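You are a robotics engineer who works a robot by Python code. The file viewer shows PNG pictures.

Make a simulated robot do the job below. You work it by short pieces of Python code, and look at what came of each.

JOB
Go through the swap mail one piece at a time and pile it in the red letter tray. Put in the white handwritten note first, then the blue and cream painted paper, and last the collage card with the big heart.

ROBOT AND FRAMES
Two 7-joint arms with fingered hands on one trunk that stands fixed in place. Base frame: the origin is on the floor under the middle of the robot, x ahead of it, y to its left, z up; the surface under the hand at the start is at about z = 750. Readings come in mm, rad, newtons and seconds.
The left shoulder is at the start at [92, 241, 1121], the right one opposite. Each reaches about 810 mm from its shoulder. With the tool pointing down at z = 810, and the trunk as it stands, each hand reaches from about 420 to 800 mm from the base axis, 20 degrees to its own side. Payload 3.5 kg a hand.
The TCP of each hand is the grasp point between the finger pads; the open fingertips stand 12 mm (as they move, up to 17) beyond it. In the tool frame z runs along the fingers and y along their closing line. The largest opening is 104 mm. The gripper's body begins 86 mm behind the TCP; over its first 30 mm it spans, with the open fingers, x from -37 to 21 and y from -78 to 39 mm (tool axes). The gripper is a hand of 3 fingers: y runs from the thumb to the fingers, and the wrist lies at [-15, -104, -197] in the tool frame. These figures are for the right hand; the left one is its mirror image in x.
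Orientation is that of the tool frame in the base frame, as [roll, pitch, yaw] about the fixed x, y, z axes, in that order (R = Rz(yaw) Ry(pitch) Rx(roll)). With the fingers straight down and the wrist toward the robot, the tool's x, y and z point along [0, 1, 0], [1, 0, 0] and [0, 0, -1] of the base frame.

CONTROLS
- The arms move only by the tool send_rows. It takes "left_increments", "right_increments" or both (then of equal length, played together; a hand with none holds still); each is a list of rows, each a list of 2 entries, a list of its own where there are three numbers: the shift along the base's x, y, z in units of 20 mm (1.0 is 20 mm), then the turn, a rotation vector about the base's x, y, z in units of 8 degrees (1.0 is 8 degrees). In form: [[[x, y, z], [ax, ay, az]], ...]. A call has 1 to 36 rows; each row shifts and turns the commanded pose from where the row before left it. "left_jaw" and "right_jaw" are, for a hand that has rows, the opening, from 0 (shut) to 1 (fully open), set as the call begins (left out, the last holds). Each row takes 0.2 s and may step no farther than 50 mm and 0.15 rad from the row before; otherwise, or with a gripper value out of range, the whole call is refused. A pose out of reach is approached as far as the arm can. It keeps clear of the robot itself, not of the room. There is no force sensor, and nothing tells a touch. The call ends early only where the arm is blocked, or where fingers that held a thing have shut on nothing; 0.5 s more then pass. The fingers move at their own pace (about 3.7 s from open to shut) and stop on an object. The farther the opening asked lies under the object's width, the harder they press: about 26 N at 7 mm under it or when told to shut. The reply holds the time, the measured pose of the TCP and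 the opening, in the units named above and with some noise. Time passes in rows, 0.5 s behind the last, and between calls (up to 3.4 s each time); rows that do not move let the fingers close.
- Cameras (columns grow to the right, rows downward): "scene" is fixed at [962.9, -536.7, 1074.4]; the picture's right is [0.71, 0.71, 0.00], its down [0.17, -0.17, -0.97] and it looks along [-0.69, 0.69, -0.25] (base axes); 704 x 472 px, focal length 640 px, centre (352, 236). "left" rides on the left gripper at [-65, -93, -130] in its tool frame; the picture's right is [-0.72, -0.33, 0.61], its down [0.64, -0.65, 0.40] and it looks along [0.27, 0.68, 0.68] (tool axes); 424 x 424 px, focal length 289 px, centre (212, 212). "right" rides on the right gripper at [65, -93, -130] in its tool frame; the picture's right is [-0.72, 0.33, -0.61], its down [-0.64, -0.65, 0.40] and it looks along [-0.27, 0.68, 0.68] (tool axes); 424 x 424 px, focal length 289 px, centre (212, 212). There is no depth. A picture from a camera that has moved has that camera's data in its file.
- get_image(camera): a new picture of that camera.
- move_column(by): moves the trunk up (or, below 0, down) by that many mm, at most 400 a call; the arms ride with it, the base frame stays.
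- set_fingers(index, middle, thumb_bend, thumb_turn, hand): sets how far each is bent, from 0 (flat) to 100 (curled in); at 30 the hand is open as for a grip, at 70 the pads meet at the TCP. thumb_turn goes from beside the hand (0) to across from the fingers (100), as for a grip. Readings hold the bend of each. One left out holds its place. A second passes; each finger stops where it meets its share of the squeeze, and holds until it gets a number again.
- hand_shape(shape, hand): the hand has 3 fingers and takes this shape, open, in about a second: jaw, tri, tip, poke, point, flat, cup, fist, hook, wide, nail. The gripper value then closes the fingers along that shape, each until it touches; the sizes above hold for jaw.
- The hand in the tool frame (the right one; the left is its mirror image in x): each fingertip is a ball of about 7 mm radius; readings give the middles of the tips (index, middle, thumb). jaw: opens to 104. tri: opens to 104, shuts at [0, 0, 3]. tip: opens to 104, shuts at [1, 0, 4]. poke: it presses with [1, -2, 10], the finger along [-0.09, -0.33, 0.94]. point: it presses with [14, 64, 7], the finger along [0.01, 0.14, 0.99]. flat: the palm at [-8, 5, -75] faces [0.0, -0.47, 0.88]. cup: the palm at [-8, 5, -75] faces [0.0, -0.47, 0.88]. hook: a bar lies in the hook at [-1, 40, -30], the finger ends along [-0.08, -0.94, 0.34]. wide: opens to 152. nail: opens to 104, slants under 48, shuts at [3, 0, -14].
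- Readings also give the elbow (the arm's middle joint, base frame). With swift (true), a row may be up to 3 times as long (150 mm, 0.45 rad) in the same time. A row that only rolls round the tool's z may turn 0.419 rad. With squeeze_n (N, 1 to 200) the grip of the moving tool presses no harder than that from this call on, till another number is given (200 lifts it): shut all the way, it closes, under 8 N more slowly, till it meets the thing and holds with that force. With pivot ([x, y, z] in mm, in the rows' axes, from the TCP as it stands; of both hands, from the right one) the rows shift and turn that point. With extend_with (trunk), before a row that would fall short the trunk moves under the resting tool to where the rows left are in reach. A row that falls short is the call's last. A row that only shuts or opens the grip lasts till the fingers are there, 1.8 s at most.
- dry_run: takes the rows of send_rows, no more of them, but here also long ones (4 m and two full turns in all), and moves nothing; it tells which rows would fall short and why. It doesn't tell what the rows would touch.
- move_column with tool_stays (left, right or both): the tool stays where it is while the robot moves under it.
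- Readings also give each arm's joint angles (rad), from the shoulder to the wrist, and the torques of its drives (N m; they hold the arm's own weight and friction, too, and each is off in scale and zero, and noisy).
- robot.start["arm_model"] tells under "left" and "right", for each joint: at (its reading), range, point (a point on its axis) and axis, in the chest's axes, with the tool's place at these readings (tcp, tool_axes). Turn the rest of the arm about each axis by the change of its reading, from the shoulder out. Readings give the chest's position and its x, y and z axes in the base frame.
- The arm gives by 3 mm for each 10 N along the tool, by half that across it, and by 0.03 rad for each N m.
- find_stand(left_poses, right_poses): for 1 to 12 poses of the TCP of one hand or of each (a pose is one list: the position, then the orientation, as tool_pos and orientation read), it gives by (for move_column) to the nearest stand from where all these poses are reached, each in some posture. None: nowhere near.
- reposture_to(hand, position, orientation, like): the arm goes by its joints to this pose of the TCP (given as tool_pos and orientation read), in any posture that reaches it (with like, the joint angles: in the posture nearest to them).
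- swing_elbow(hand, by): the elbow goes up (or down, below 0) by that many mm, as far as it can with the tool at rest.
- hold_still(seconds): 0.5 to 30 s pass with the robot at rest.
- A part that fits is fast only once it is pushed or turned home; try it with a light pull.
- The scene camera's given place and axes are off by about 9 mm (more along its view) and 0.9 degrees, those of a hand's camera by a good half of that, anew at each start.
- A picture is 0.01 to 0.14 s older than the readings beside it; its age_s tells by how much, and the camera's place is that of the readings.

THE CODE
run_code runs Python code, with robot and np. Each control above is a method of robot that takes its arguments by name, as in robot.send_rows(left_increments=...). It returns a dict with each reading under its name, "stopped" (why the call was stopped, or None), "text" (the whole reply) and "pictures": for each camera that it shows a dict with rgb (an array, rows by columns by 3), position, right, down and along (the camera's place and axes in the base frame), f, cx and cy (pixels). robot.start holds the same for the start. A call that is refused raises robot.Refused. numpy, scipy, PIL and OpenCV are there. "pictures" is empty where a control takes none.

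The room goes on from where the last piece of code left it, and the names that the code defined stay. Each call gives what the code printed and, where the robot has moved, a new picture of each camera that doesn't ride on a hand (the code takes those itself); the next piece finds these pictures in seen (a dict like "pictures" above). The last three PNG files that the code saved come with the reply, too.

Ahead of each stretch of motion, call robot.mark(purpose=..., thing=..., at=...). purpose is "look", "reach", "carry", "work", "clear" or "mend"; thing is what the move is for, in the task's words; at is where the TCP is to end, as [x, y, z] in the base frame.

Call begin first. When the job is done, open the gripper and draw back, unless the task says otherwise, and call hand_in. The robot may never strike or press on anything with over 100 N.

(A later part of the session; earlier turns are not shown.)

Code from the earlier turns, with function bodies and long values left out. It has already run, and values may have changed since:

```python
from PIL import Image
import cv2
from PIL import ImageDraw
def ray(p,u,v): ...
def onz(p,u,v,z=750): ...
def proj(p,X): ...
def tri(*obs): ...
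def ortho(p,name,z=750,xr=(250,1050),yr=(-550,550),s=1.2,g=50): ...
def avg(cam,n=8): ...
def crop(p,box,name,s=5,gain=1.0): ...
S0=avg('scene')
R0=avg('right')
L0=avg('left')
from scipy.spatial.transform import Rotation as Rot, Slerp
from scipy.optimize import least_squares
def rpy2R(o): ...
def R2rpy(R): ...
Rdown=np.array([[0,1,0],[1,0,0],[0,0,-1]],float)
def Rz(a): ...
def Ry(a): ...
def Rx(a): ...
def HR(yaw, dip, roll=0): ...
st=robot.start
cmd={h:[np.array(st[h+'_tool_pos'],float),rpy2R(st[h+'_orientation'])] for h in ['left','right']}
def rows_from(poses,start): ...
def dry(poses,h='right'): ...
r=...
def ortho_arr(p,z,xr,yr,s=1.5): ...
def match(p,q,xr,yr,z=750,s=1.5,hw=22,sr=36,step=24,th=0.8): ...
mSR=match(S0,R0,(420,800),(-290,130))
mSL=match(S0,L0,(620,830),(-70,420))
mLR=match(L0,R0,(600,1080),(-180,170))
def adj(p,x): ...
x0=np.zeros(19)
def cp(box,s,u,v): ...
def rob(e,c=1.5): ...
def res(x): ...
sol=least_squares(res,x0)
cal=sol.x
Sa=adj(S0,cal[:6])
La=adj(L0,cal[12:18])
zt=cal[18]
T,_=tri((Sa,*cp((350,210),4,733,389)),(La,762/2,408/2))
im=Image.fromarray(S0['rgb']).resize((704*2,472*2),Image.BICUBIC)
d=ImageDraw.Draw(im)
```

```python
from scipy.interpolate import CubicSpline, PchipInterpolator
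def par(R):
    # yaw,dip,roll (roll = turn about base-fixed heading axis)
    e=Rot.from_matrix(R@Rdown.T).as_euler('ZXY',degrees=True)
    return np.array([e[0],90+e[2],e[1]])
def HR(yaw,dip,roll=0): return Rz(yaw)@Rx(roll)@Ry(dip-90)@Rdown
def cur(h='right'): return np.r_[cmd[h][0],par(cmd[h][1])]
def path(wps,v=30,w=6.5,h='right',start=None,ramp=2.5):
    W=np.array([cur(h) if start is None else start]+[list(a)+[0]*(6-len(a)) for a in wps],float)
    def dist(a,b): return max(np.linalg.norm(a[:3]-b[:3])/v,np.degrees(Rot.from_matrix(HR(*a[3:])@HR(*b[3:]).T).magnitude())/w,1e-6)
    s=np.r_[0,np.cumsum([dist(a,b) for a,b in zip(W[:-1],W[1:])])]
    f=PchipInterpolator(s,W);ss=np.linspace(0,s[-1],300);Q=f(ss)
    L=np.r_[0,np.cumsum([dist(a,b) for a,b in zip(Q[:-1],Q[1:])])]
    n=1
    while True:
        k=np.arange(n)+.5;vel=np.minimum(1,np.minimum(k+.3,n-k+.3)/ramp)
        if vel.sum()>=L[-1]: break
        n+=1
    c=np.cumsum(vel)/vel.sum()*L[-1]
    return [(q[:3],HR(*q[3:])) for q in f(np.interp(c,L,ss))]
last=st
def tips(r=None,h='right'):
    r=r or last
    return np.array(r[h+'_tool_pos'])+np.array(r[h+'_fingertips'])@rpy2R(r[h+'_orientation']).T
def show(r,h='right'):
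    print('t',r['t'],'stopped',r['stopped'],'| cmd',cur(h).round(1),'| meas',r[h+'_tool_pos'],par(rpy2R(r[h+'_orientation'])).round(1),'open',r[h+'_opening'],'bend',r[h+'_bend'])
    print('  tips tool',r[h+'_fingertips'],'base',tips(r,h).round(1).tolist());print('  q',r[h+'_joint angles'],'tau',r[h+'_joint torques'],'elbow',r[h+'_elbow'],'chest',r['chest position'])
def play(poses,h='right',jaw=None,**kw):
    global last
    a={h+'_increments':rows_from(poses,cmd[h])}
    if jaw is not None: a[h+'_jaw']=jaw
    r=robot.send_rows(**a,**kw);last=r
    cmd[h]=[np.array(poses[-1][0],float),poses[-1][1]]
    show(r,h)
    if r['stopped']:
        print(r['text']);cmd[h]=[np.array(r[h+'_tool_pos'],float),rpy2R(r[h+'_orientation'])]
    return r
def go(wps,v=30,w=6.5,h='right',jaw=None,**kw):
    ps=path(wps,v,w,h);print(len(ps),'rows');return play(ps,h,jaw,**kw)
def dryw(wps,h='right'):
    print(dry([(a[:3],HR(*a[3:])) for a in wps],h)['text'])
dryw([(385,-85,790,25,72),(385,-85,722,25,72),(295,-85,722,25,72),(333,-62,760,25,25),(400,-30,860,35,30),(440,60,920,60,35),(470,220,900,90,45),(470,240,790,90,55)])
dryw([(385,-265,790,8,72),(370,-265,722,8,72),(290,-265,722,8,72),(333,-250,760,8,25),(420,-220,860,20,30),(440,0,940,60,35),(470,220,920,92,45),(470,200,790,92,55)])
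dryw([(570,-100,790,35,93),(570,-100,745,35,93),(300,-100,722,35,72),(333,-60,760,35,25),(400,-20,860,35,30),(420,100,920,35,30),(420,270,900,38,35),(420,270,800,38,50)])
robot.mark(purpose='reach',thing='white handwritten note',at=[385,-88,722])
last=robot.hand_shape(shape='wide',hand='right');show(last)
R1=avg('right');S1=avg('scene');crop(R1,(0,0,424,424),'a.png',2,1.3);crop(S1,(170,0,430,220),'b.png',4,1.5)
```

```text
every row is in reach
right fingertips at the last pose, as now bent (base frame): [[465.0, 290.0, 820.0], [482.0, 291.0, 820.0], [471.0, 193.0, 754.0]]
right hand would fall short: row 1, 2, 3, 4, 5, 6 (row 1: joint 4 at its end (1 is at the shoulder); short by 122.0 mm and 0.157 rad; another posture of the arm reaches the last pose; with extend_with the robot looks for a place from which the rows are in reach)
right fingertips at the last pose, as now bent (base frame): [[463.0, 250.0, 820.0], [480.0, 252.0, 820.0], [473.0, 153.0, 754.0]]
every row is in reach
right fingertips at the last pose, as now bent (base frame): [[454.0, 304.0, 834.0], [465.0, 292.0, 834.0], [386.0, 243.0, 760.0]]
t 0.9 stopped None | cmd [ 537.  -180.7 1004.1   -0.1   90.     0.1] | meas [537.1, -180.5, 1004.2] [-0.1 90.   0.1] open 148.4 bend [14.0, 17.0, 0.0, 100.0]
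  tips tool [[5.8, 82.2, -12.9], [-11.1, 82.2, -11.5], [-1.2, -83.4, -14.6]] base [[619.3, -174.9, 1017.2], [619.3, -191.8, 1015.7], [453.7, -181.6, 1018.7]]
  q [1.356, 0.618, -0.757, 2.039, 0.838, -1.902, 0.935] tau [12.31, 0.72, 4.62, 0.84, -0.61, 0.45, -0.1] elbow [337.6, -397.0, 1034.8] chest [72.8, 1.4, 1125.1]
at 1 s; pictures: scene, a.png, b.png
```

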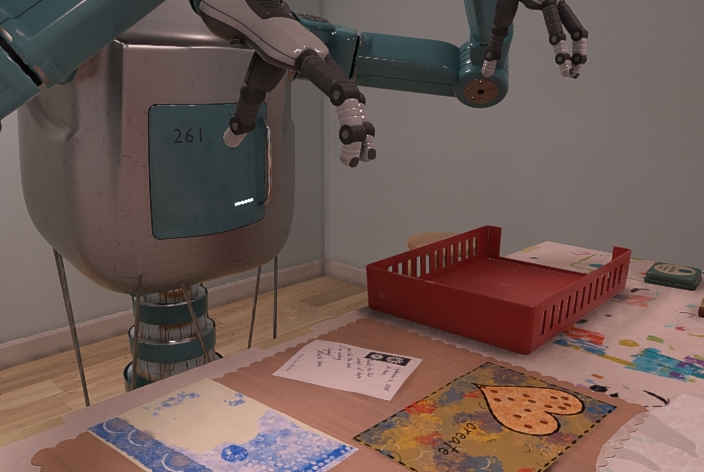

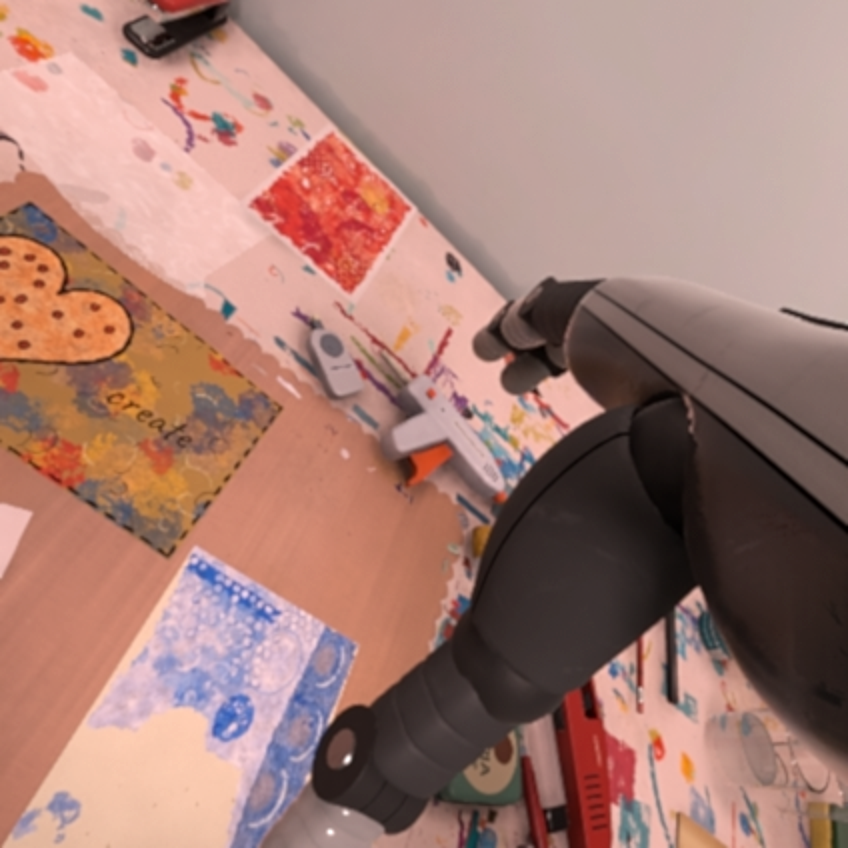

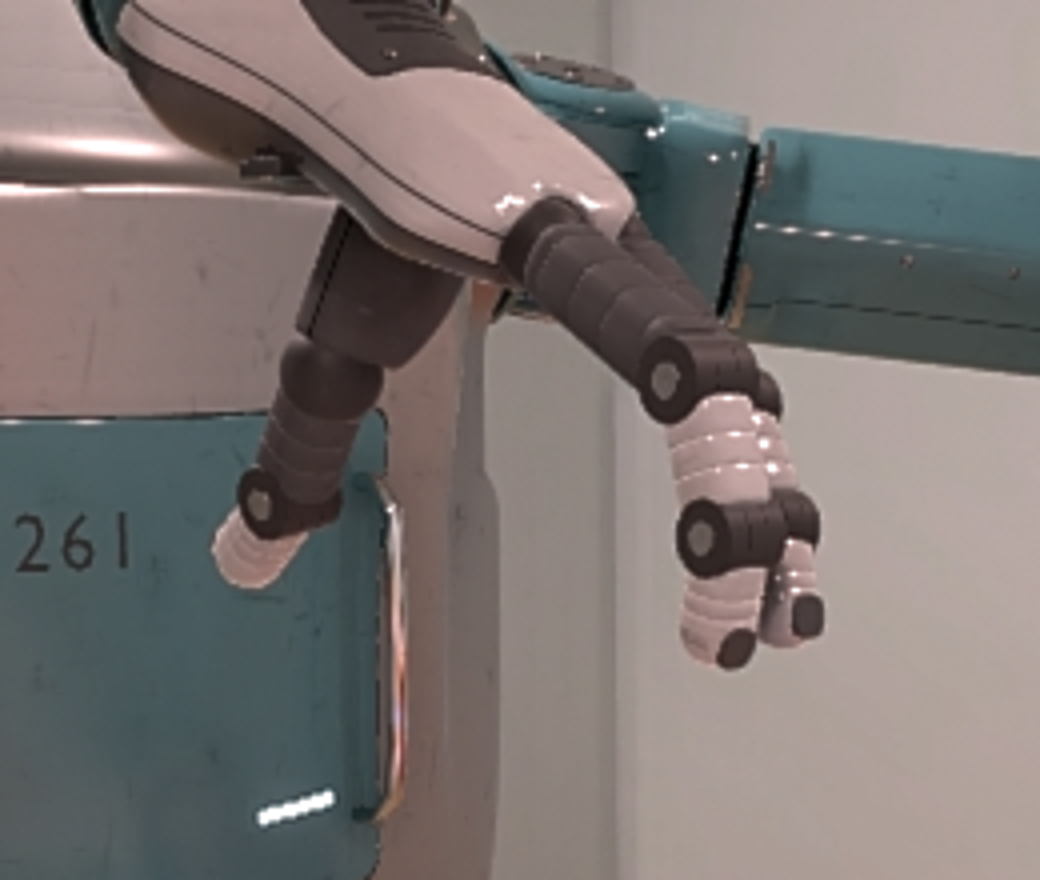

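```python
FT=np.array([-2.6,82.3,-12.3])
def tcp_for(f,yaw,dip,roll=0,ft=FT): return np.r_[np.array(f,float)-HR(yaw,dip,roll)@ft,yaw,dip,roll]
w=tcp_for([458,-56,790],25,72,-3);print(w)
ps=path([w+[15,-8,70,-3,3,0],w]);print(len(ps),dry(ps)['text'])
ok='every row' in dry(ps)['text']
if ok:
    robot.mark(purpose='reach',thing='white handwritten note',at=tcp_for([458,-56,755],25,72,-3)[:3].round().tolist())
    r=play(ps)
    print(r['pictures'].keys())
    R2=avg('right');S2=avg('scene');crop(R2,(0,0,424,424),'a.png',2,1.3);crop(S2,(150,220,470,430),'b.png',4,1.3)
```

```text
[390.23026116 -86.88082415 752.78471823  25.          72.          -3.        ]
13 right hand would fall short: row 8 (row 8: joint 4 at its end (1 is at the shoulder); short by 28.0 mm and 0.052 rad; another posture of the arm reaches the last pose; with extend_with the robot looks for a place from which the rows are in reach)
right fingertips at the last pose, as now bent (base frame): [[455.0, -47.0, 789.0], [462.0, -63.0, 789.0], [316.0, -123.0, 740.0]]
at 1 s; pictures: scene
```

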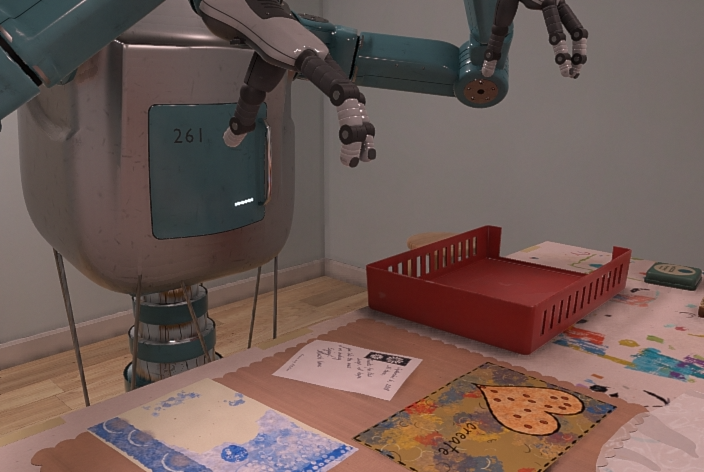

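```python
AM=st['arm_model']
def fk(q,h='right',r=None):
    r=r or last;m=AM[h];R=np.eye(3);t=np.zeros(3);pts=[]
    for i in range(7):
        p=np.array(m['point'][i]);a=np.array(m['axis'][i]);pts.append(R@p+t)
        Q=Rot.from_rotvec(a/np.linalg.norm(a)*(q[i]-m['at'][i])).as_matrix()
        t=t+R@(p-Q@p);R=R@Q
    C=np.array(r['chest axes']).T;c=np.array(r['chest position'])
    return C@(R@np.array(m['tcp'])+t)+c,C@R@np.array(m['tool_axes']).T,np.array(pts)@C.T+c
q=np.array(AM['right']['at'])
for q4 in [0.035,0.3,0.6,1,2,2.3,2.4,2.51]:
    qq=q.copy();qq[3]=q4;_,_,pts=fk(qq);print(q4,np.linalg.norm(pts[5]-pts[1]).round())
SH=fk(q)[2][1];print(SH)
def wd(p,R,dz=0): return np.linalg.norm(p+R@np.array([-15,-104,-197])-SH-[0,0,dz])
print([round(wd(*a)) for a in ps])
ps=path([[490,-110,870,14,86,-1],w+[22,4,42,-2,5,0],w]);print([round(wd(*a)) for a in ps]);t=dry(ps)['text'];print(t)
print([(p+R@np.array([-1,-83,-14.5])).round().tolist() for p,R in ps])
for f,y,d in [([458,-56,755],25,72),([365,-90,755],25,72),([365,-90,765],25,72),([440,-245,755],8,72),([440,-245,775],8,72),([365,-245,755],8,72),([365,-245,755],8,65),([365,-245,765],8,65)]:
    a=tcp_for(f,y,d,-3);print(f,y,d,round(wd(a[:3],HR(*a[3:]))))
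```

```text
0.035 581.0
0.3 582.0
0.6 571.0
1 537.0
2 362.0
2.3 290.0
2.4 265.0
2.51 236.0
[  92.39  -239.1   1121.076]
[343, 324, 298, 276, 256, 241, 232, 228, 231, 240, 255, 269, 275]
[351, 346, 338, 329, 320, 311, 301, 287, 273, 263, 264, 271, 275]
every row is in reach
right fingertips at the last pose, as now bent (base frame): [[455.0, -48.0, 789.0], [462.0, -63.0, 789.0], [316.0, -123.0, 740.0]]
[[453.0, -178.0, 1011.0], [451.0, -170.0, 993.0], [445.0, -160.0, 967.0], [437.0, -150.0, 942.0], [427.0, -142.0, 917.0], [415.0, -134.0, 891.0], [401.0, -128.0, 866.0], [382.0, -122.0, 845.0], [361.0, -118.0, 824.0], [342.0, -116.0, 801.0], [327.0, -119.0, 773.0], [319.0, -122.0, 751.0], [315.0, -124.0, 741.0]]
[458, -56, 755] 25 72 303
[365, -90, 755] 25 72 259
[365, -90, 765] 25 72 250
[440, -245, 755] 8 72 277
[440, -245, 775] 8 72 259
[365, -245, 755] 8 72 255
[365, -245, 755] 8 65 283
[365, -245, 765] 8 65 273
at 1 s; pictures: scene
```

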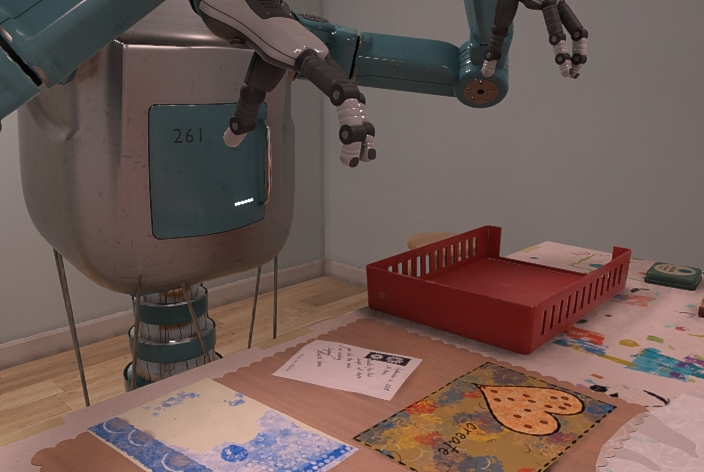

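```python
robot.mark(purpose='reach',thing='white handwritten note',at=tcp_for([458,-56,755],25,72,-3)[:3].round().tolist())
r=play(ps)
print(r['pictures'].keys())
R2=avg('right');S2=avg('scene');r2=r;crop(R2,(0,0,424,424),'a.png',2,1.3);crop(S2,(150,220,470,430),'b.png',4,1.3)
```

```text
t 4.0 stopped None | cmd [390.2 -86.9 752.8  25.   72.   -3. ] | meas [392.7, -87.3, 752.6] [25.1 72.  -3. ] open 152.0 bend [14.0, 16.0, 0.0, 100.0]
  tips tool [[6.1, 82.2, -13.6], [-11.0, 83.5, -13.4], [0.0, -82.4, -15.8]] base [[456.3, -48.5, 790.5], [464.7, -63.5, 791.6], [317.5, -123.1, 742.2]]
  q [0.627, 0.787, -1.34, 2.354, -0.276, -1.18, 1.108] tau [6.3, 1.77, 3.21, 4.46, -0.69, 0.38, -0.12] elbow [194.7, -434.5, 912.8] chest [72.8, 1.5, 1125.0]
dict_keys([])
at 4 s; pictures: scene, a.png, b.png
```

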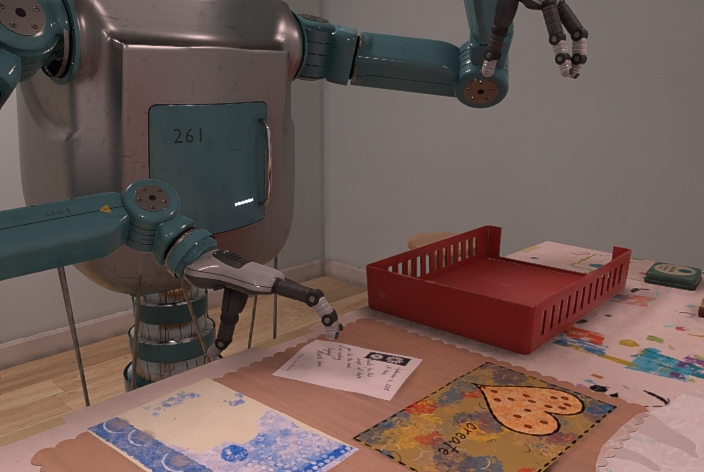

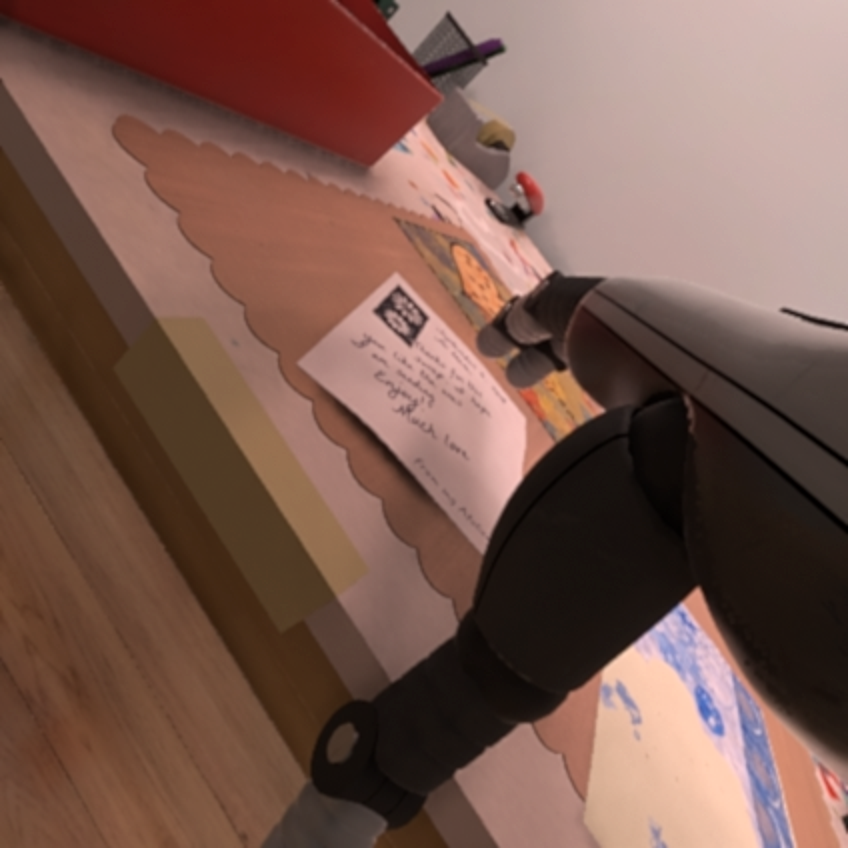

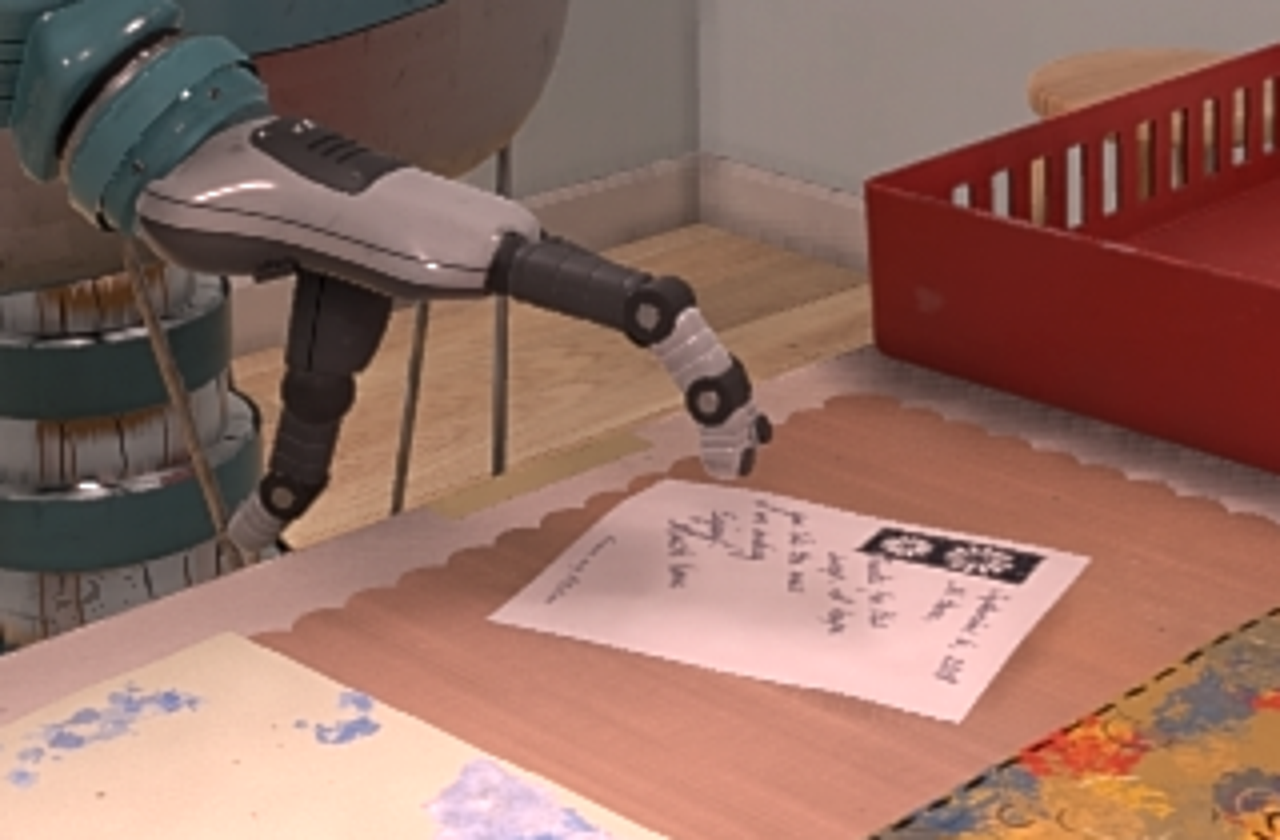

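```python
hm=np.ones((424,424),np.uint8)
cv2.fillPoly(hm,[(np.array([(250,848),(305,740),(350,690),(450,620),(490,500),(560,420),(500,395),(465,335),(550,260),(848,260),(848,790),(690,600),(600,670),(560,720),(420,830),(400,848)])/2).astype(np.int32)],0)
R2['mask']=hm;R1['mask']=hm
def matchc(p,q,xp,xq,xr,yr,z,**k): return match(adj(p,xp),adj(q,xq),xr,yr,z,**k)
ortho(adj(R2,cal[6:12]),'a.png',749,(320,760),(-330,160),2.2,20);ortho(adj(S0,cal[:6]),'b.png',749,(320,760),(-330,160),2.2,20)
crop(R2,(0,0,212,330),'c.png',4,1.5)
```

```text
at 4 s; pictures: a.png, b.png, c.png
```

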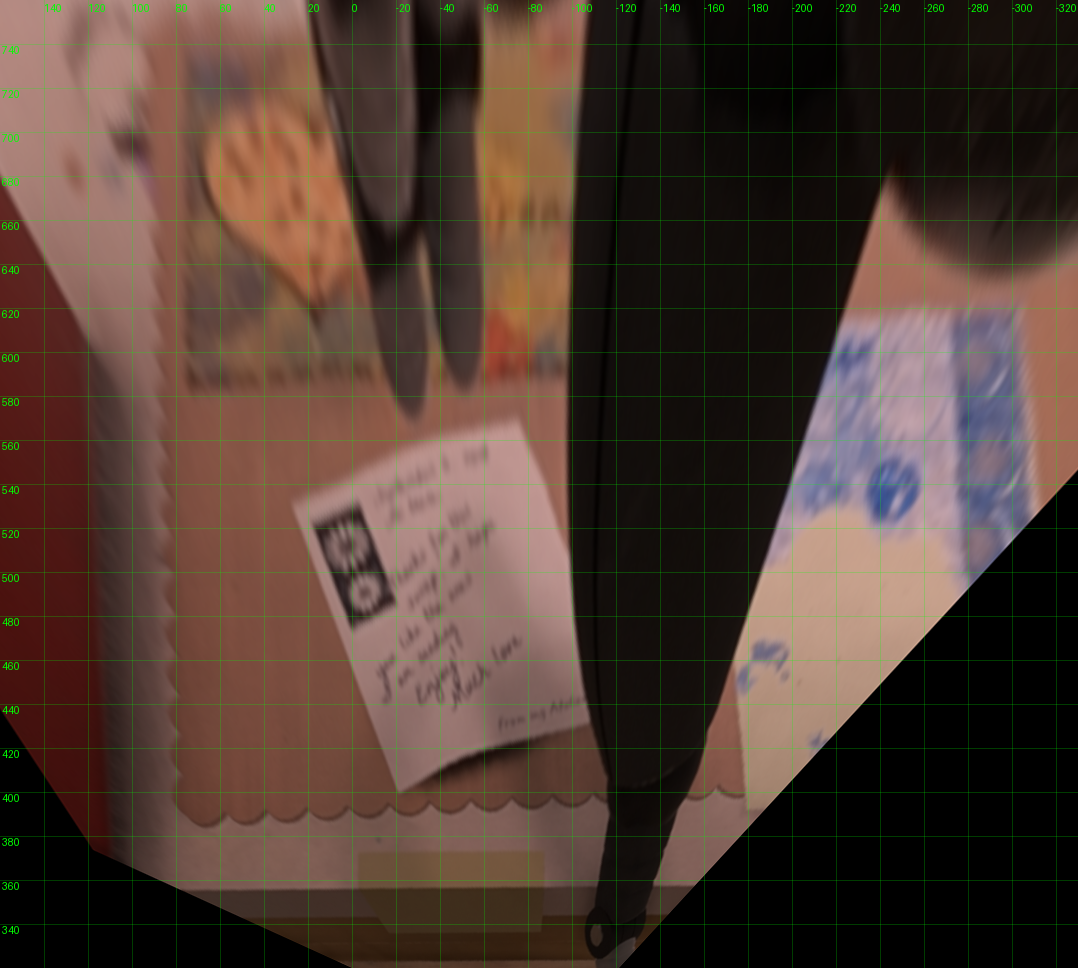

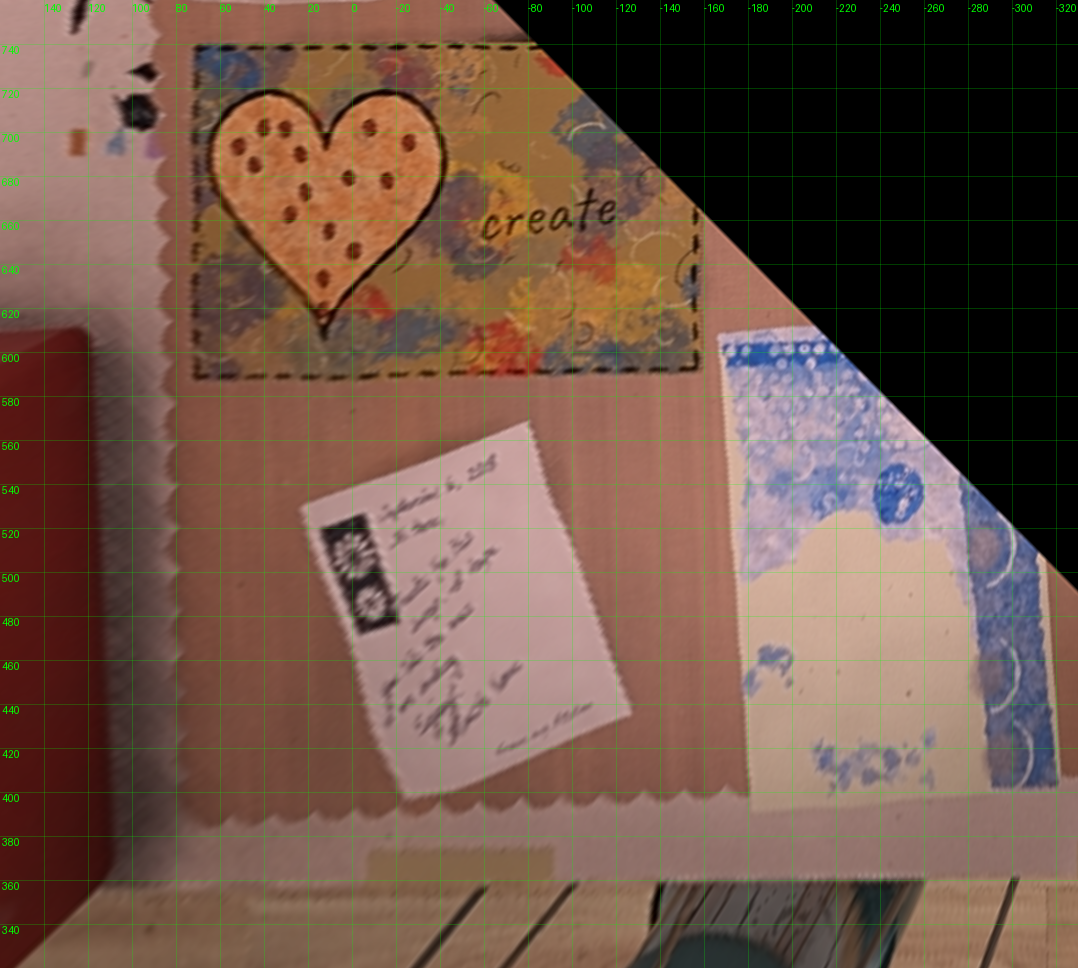

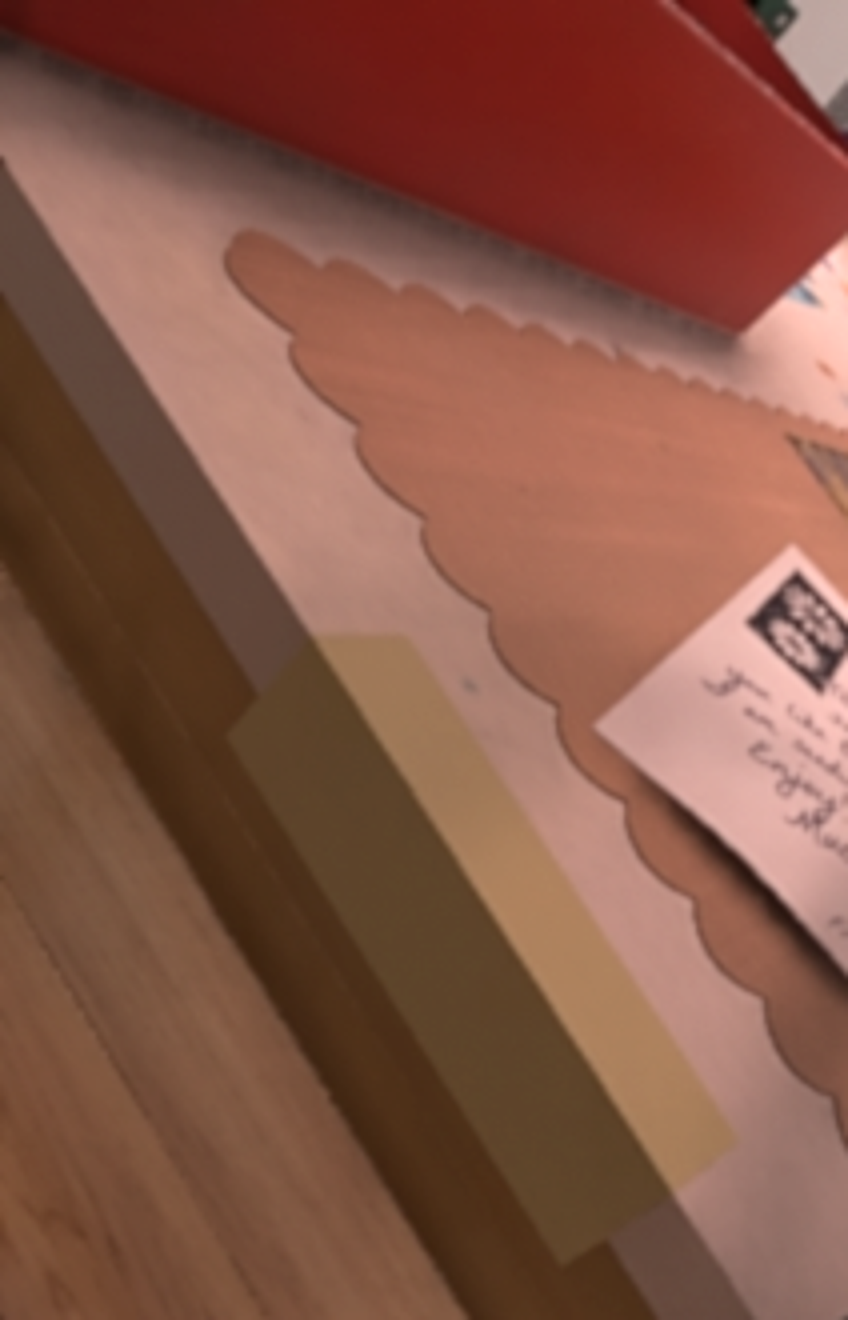

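```python
pa=[(358,853),(544,851),(358,888),(542,887),(399,793),(518,418),(292,503),(747,810),(893,488),(774,652),(228,814),(593,795),(717,786),(188,392)]
pb=[(367,850),(554,846),(367,881),(554,879),(404,799),(528,421),(300,509),(751,811),(899,493),(776,656),(234,816),(603,794),(726,786),(192,381)]
def o2w(uv): return [760-uv[1]/2.2,160-uv[0]/2.2,749]
m2=[(proj(adj(S0,cal[:6]),o2w(b)),proj(adj(R2,cal[6:12]),o2w(a))) for a,b in zip(pa,pb)]
mSR1=matchc(S0,R1,cal[:6],cal[6:12],(400,800),(-350,130),749)
def res2(x):
    s,r,l,r2_,r1_=adj(S0,x[0:6]),adj(R0,x[6:12]),adj(L0,x[12:18]),adj(adj(R2,x[6:12]),x[19:25]),adj(adj(R1,x[6:12]),x[25:31]);z=x[18];e=[]
    for (a,b,m) in((s,r1_,mSR1[::3]),(s,l,mSL[::3]),(l,r,mLR[::6])):
        for u,v,_,_ in m: e+=list((proj(b,onz(a,*u,z))-v)/0.7)
    for u,v in m2:
        X1=onz(s,*u,z);X2=onz(r2_,*v,z);X=X2 if X2[0]<480 else X1
        e+=list((proj(s,X)-u)/0.8)+list((proj(r2_,X)-v)/1.0)
    e=list(rob(e))
    e+=list(x[0:3]/6)+list(x[3:6]/.6)+list(x[6:9]/3)+list(x[9:12]/.35)+list(x[12:15]/3)+list(x[15:18]/.35)+[(z-750)/10]+list(x[19:22]/.6)+list(x[22:25]/.1)+list(x[25:28]/.6)+list(x[28:31]/.1)
    return np.array(e)
sol=least_squares(res2,np.r_[cal[:19],np.zeros(12)]);print(sol.x.round(2));print(np.sqrt(np.diag(np.linalg.inv(sol.jac.T@sol.jac))).round(2),np.median(abs(sol.fun)))
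cal2=sol.x;zt=cal2[18]
for (u,v) in m2: print(onz(adj(S0,cal2[:6]),*u,zt).round(1),onz(adj(R2,cal2[6:12]),*v,zt).round(1))
def overlay(p,x,box,name,s,r=None,gain=1.4):
    q=adj(p,x);a=np.clip(p['rgb'].astype(float)*gain,0,255).astype(np.uint8)
    im=Image.fromarray(a).crop(box);im=im.resize((int(im.width*s),int(im.height*s)),Image.BICUBIC);d=ImageDraw.Draw(im)
    for X in tips(r):
        u,v=(proj(q,X)-box[:2])*s;rr=7*q['f']/((X-q['position'])@q['along'])*s
        d.ellipse([u-rr,v-rr,u+rr,v+rr],outline=(0,255,0))
    im.save(name)
overlay(R2,cal2[6:12],(200,110,320,230),'a.png',7);overlay(S2,cal2[:6],(190,280,360,380),'b.png',7)
```

```text
[  2.17   3.29  10.64   0.7    0.6    0.08   2.83  -1.93  -2.78  -0.1   -0.1   -0.11   1.52  -0.21   1.72   0.04   0.08  -0.11 749.75  -0.2    0.06  -0.03
  -0.02  -0.04   0.02  -0.02  -0.03  -0.41   0.05  -0.08  -0.1 ]
[3.38 2.42 2.94 0.15 0.23 0.11 2.18 1.97 1.98 0.17 0.21 0.15 2.4  2.23 2.28 0.2  0.22 0.2  2.26 0.58 0.57 0.57 0.09 0.09 0.09 0.54 0.52 0.56 0.08 0.08 0.09] 0.28457687883075106
[372.3  -0.8 749.7] [371.7  -0.4 749.7]
[373.4 -85.5 749.7] [372.  -84.6 749.7]
[358.2  -0.8 749.7] [355.7  -0.4 749.7]
[358.4 -85.5 749.7] [355.6 -83.7 749.7]
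[395.3 -17.5 749.7] [398.9 -19.  749.7]
[566.7 -73.6 749.7] [570.4 -73.3 749.7]
[527.3  29.8 749.7] [532.6  30.  749.7]
[ 388.6 -175.   749.7] [ 389.9 -176.1  749.7]
[ 532.8 -242.4  749.7] [ 535.9 -242.8  749.7]
[ 459.  -186.3  749.7] [ 461.6 -188.7  749.7]
[388.2  59.5 749.7] [389.9  58.9 749.7]
[ 396.8 -107.8  749.7] [ 397.2 -106.8  749.7]
[ 400.1 -163.6  749.7] [ 400.9 -162.7  749.7]
[585.8  78.8 749.7] [584.7  78.  749.7]
at 4 s; pictures: a.png, b.png
```

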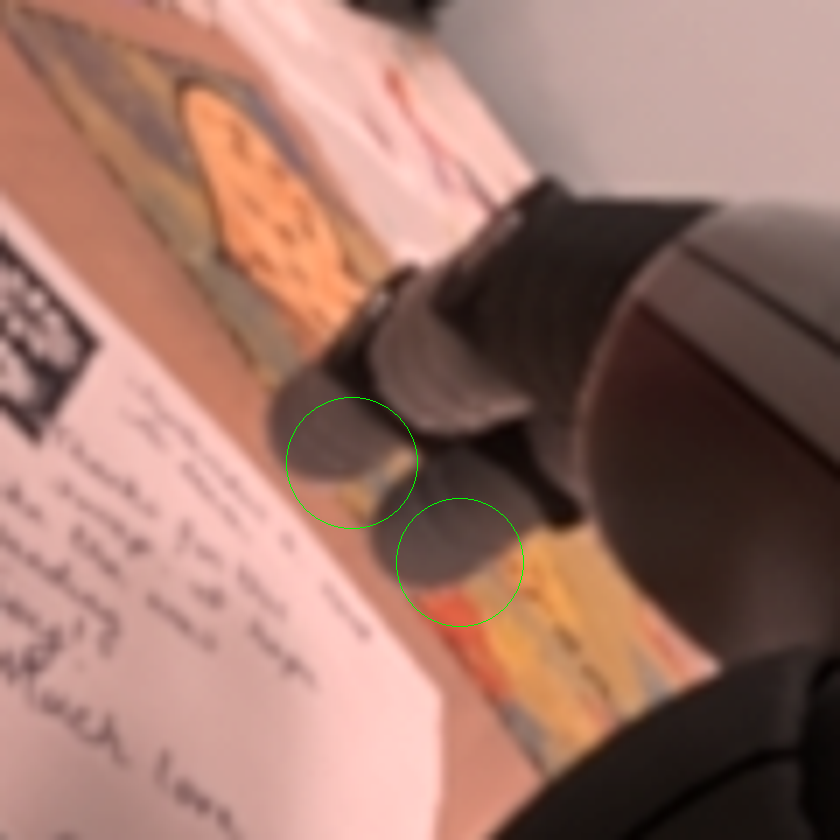

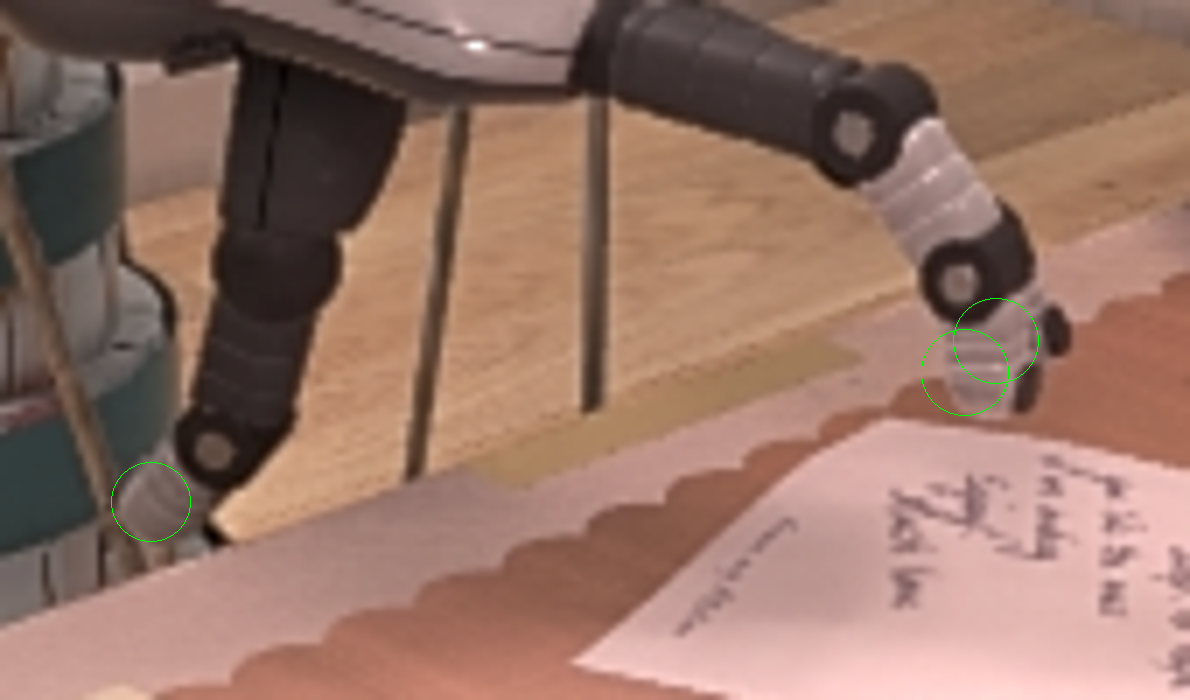

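```python
def jac(r,h='right'):
    q=np.array(r[h+'_joint angles']);p,R,_=fk(q,h,r);f=p+R@FT;J=[]
    for i in range(7):
        qq=q.copy();qq[i]+=1e-4;p2,R2_,_=fk(qq,h,r);J.append((p2+R2_@FT-f)/1e-4/1000)
    return np.array(J)
r3=go([tcp_for([456,-59,756.5],25,72,-3)],v=8)
print('dz lever',jac(r3)[:,2].round(3),'dtau',(np.array(r3['right_joint torques'])-r2['right_joint torques']).round(2))
R3=avg('right');S3=avg('scene');crop(R3,(0,0,424,424),'a.png',2,1.3);crop(S3,(190,280,440,420),'b.png',5,1.3)
```

```text
7 rows
t 5.8 stopped None | cmd [388.2 -89.9 719.3  25.   72.   -3. ] | meas [390.2, -89.0, 718.9] [25.  71.9 -3.2] open 152.1 bend [14.0, 15.0, 0.0, 100.0]
  tips tool [[5.0, 83.0, -14.8], [-10.6, 84.5, -14.0], [0.0, -82.4, -15.8]] base [[454.5, -51.0, 758.4], [462.6, -64.4, 759.0], [315.0, -124.8, 708.4]]
  q [0.583, 0.787, -1.37, 2.255, -0.368, -1.087, 1.171] tau [5.44, 2.05, 2.72, 3.81, -0.58, 0.32, -0.04] elbow [184.8, -432.1, 906.4] chest [72.6, 1.4, 1125.2]
dz lever [ 0.365 -0.169  0.306  0.361 -0.188  0.085  0.012] dtau [-0.86  0.28 -0.49 -0.65  0.11 -0.06  0.08]
at 6 s; pictures: scene, a.png, b.png
```

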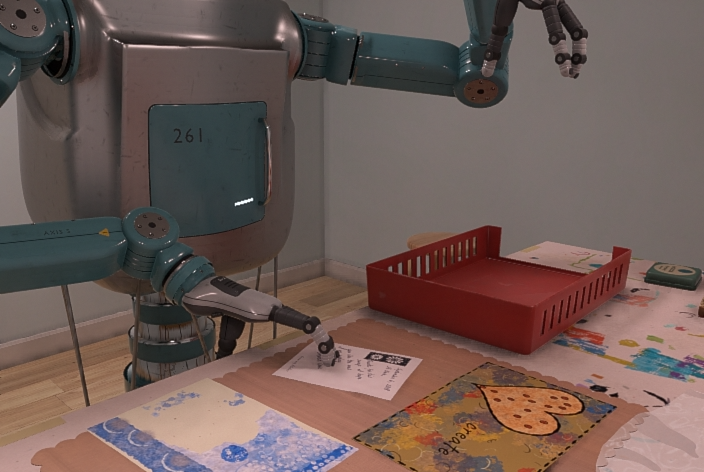

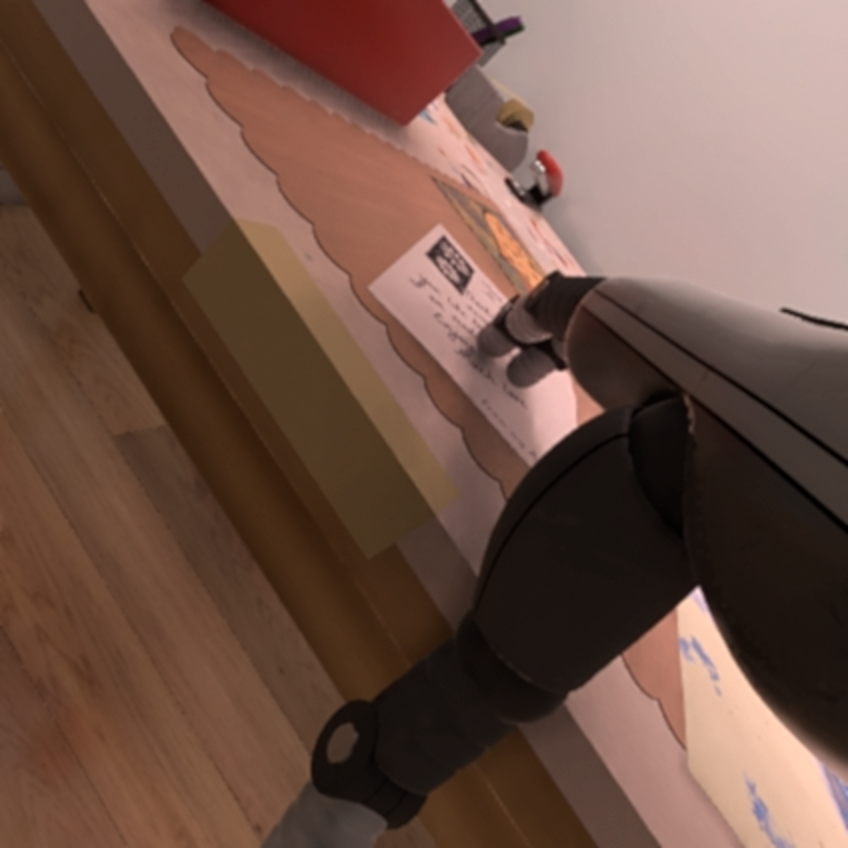

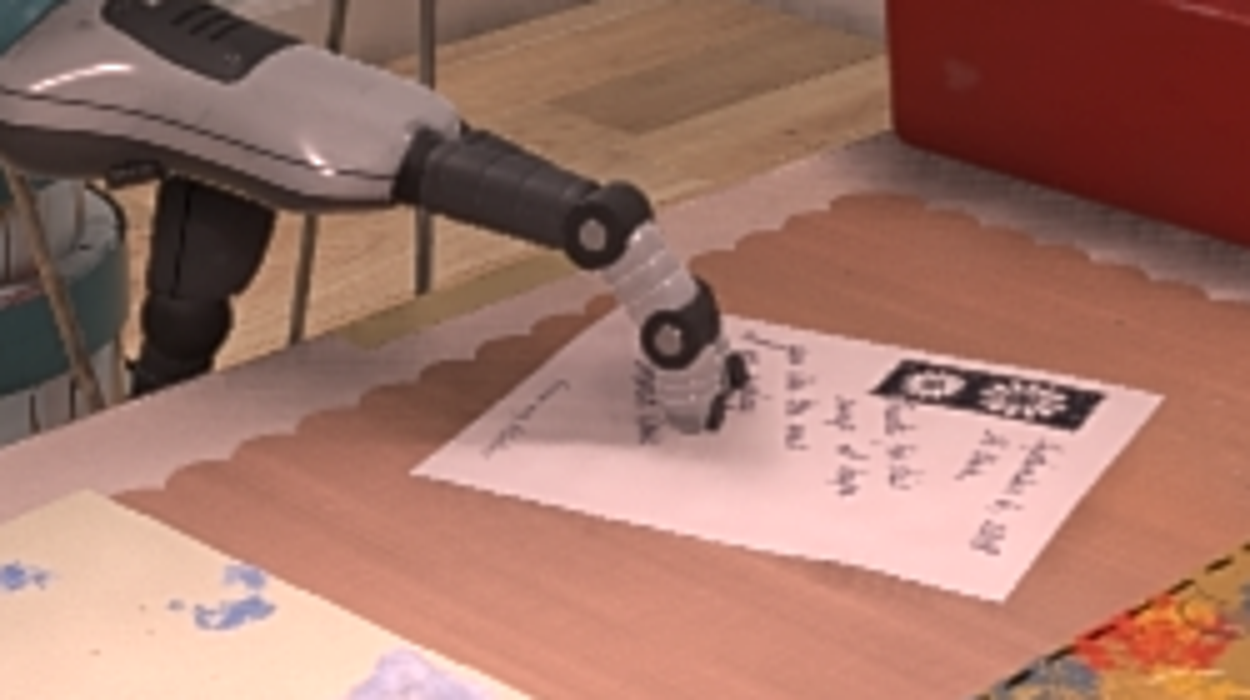

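```python
robot.mark(purpose='work',thing='white handwritten note',at=tcp_for([366,-90,754],25,72,-3)[:3].round().tolist())
def P_(a): return (np.array(a[:3],float),HR(*a[3:]))
ps=[P_(tcp_for(f,25,72,-3)) for f in [[456,-59,755],[455.5,-59.2,754],[453,-60,754],[448,-61.8,754],[441,-64.3,754],[435,-66.5,754],[432,-67.5,754]]]
r4=play(ps)
print('dtau',(np.array(r4['right_joint torques'])-r3['right_joint torques']).round(2));print(jac(r4).round(3).T)
R4=avg('right');S4=avg('scene');crop(R4,(0,0,424,424),'a.png',2,1.3);crop(S4,(190,280,440,420),'b.png',5,1.3)
```

```text
t 7.7 stopped None | cmd [364.2 -98.4 716.8  25.   72.   -3. ] | meas [366.5, -96.7, 718.1] [25.  71.6 -3.1] open 151.6 bend [14.0, 16.0, 0.0, 100.0]
  tips tool [[5.2, 82.7, -14.7], [-11.2, 82.7, -14.4], [0.0, -82.4, -15.8]] base [[430.3, -58.8, 757.8], [437.3, -73.7, 758.4], [291.4, -132.4, 707.1]]
  q [0.515, 0.827, -1.381, 2.304, -0.454, -1.093, 1.197] tau [3.23, 3.73, 1.3, 3.14, -0.04, 0.07, -0.05] elbow [165.4, -443.3, 908.1] chest [72.7, 1.5, 1125.2]
dtau [-2.21  1.68 -1.42 -0.67  0.54 -0.25 -0.01]
[[ 0.365  0.054  0.381 -0.144 -0.111 -0.075  0.022]
 [ 0.    -0.453 -0.144  0.252  0.011  0.237 -0.031]
 [ 0.342 -0.166  0.288  0.371 -0.191  0.08   0.012]]
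at 8 s; pictures: scene, a.png, b.png
```

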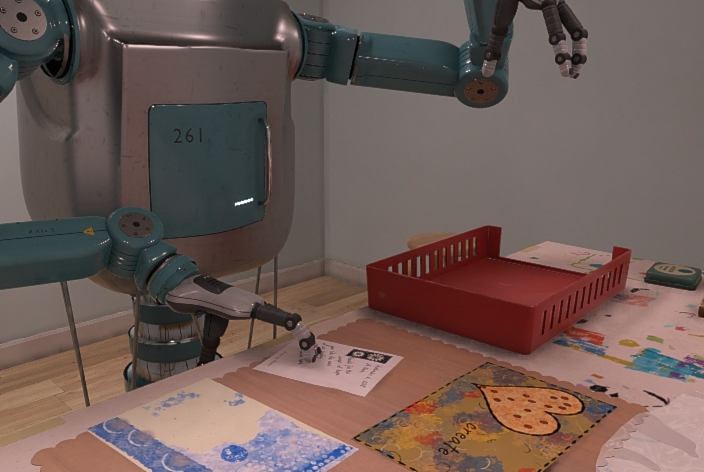

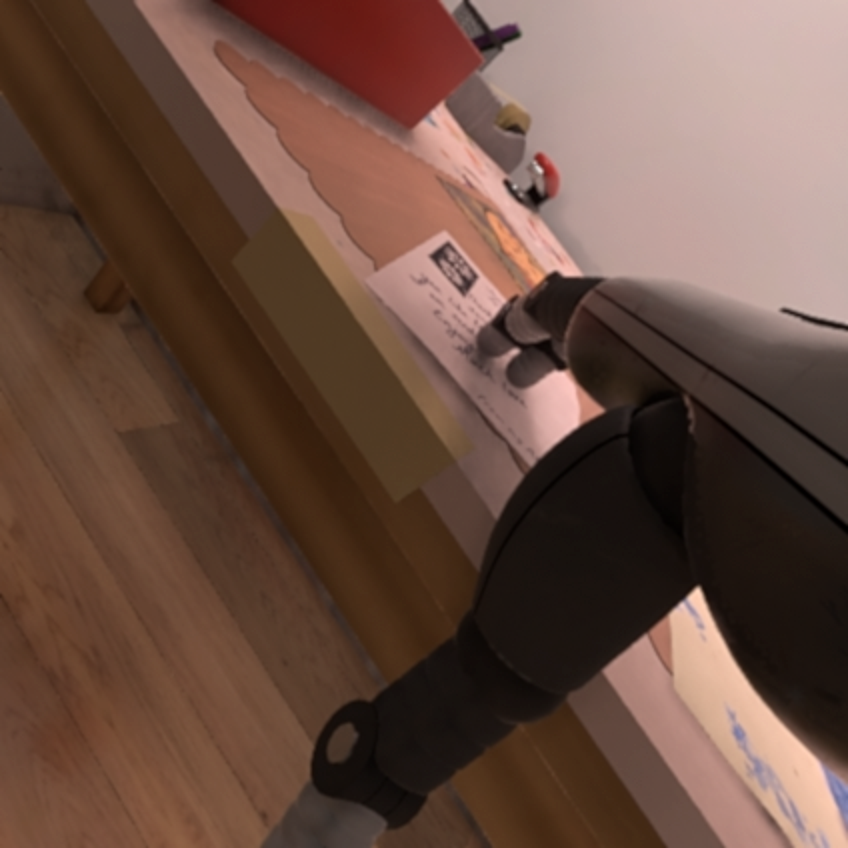

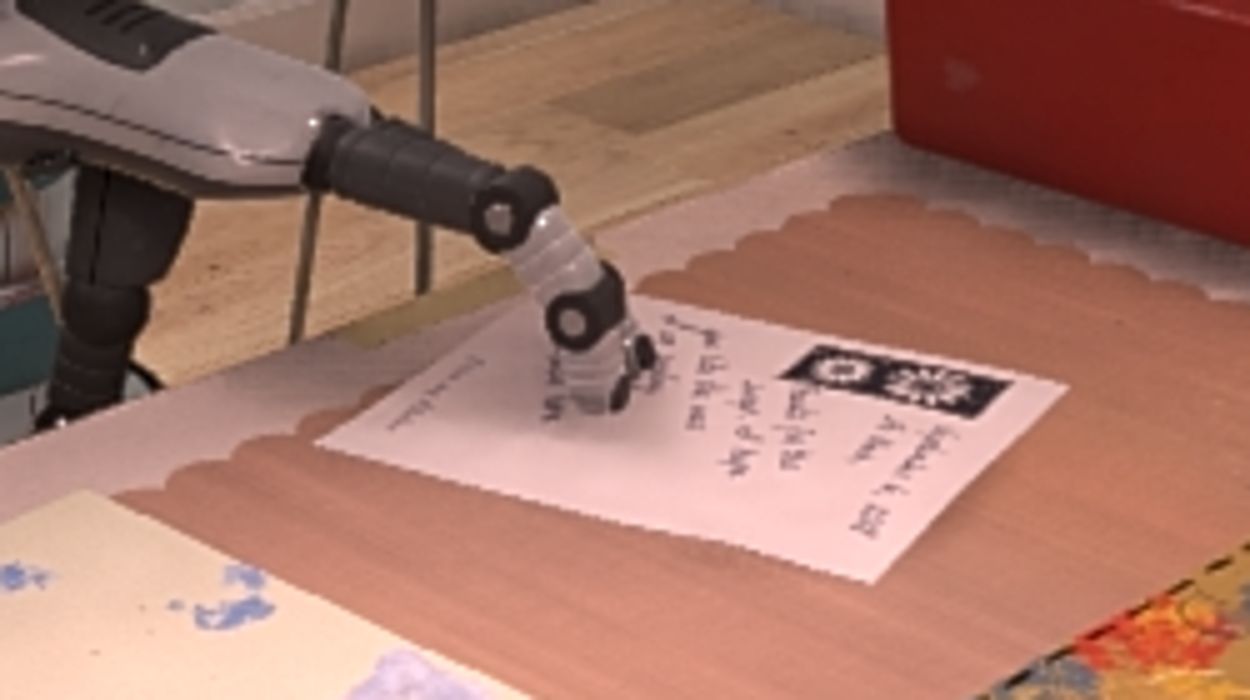

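```python
ps=path([tcp_for([365,-88,754],25,72,-3)],v=10);t=dry(ps)['text'];print(t)
if 'every row' in t:
    r5=play(ps)
    R5=avg('right');S5=avg('scene');crop(R5,(0,0,424,424),'a.png',2,1.3);crop(S5,(130,270,380,410),'b.png',5,1.3)
    ortho(adj(S5,cal2[:6]),'c.png',750,(260,520),(-260,60),3,20)
```

```text
every row is in reach
right fingertips at the last pose, as now bent (base frame): [[362.0, -79.0, 755.0], [369.0, -95.0, 756.0], [222.0, -154.0, 706.0]]
t 10.0 stopped None | cmd [ 297.2 -118.9  716.8   25.    72.    -3. ] | meas [298.5, -117.4, 716.5] [25.  71.6 -3.1] open 151.6 bend [14.0, 16.0, 0.0, 100.0]
  tips tool [[5.2, 82.7, -14.7], [-11.1, 82.8, -13.4], [0.0, -82.4, -15.8]] base [[362.3, -79.5, 756.2], [369.7, -94.1, 755.9], [223.4, -153.1, 705.5]]
  q [0.349, 0.934, -1.459, 2.412, -0.7, -1.127, 1.283] tau [1.88, 3.81, 0.46, 3.5, -0.02, 0.03, -0.12] elbow [123.8, -465.9, 923.3] chest [72.7, 1.5, 1125.3]
at 10 s; pictures: scene, a.png, b.png, c.png
```

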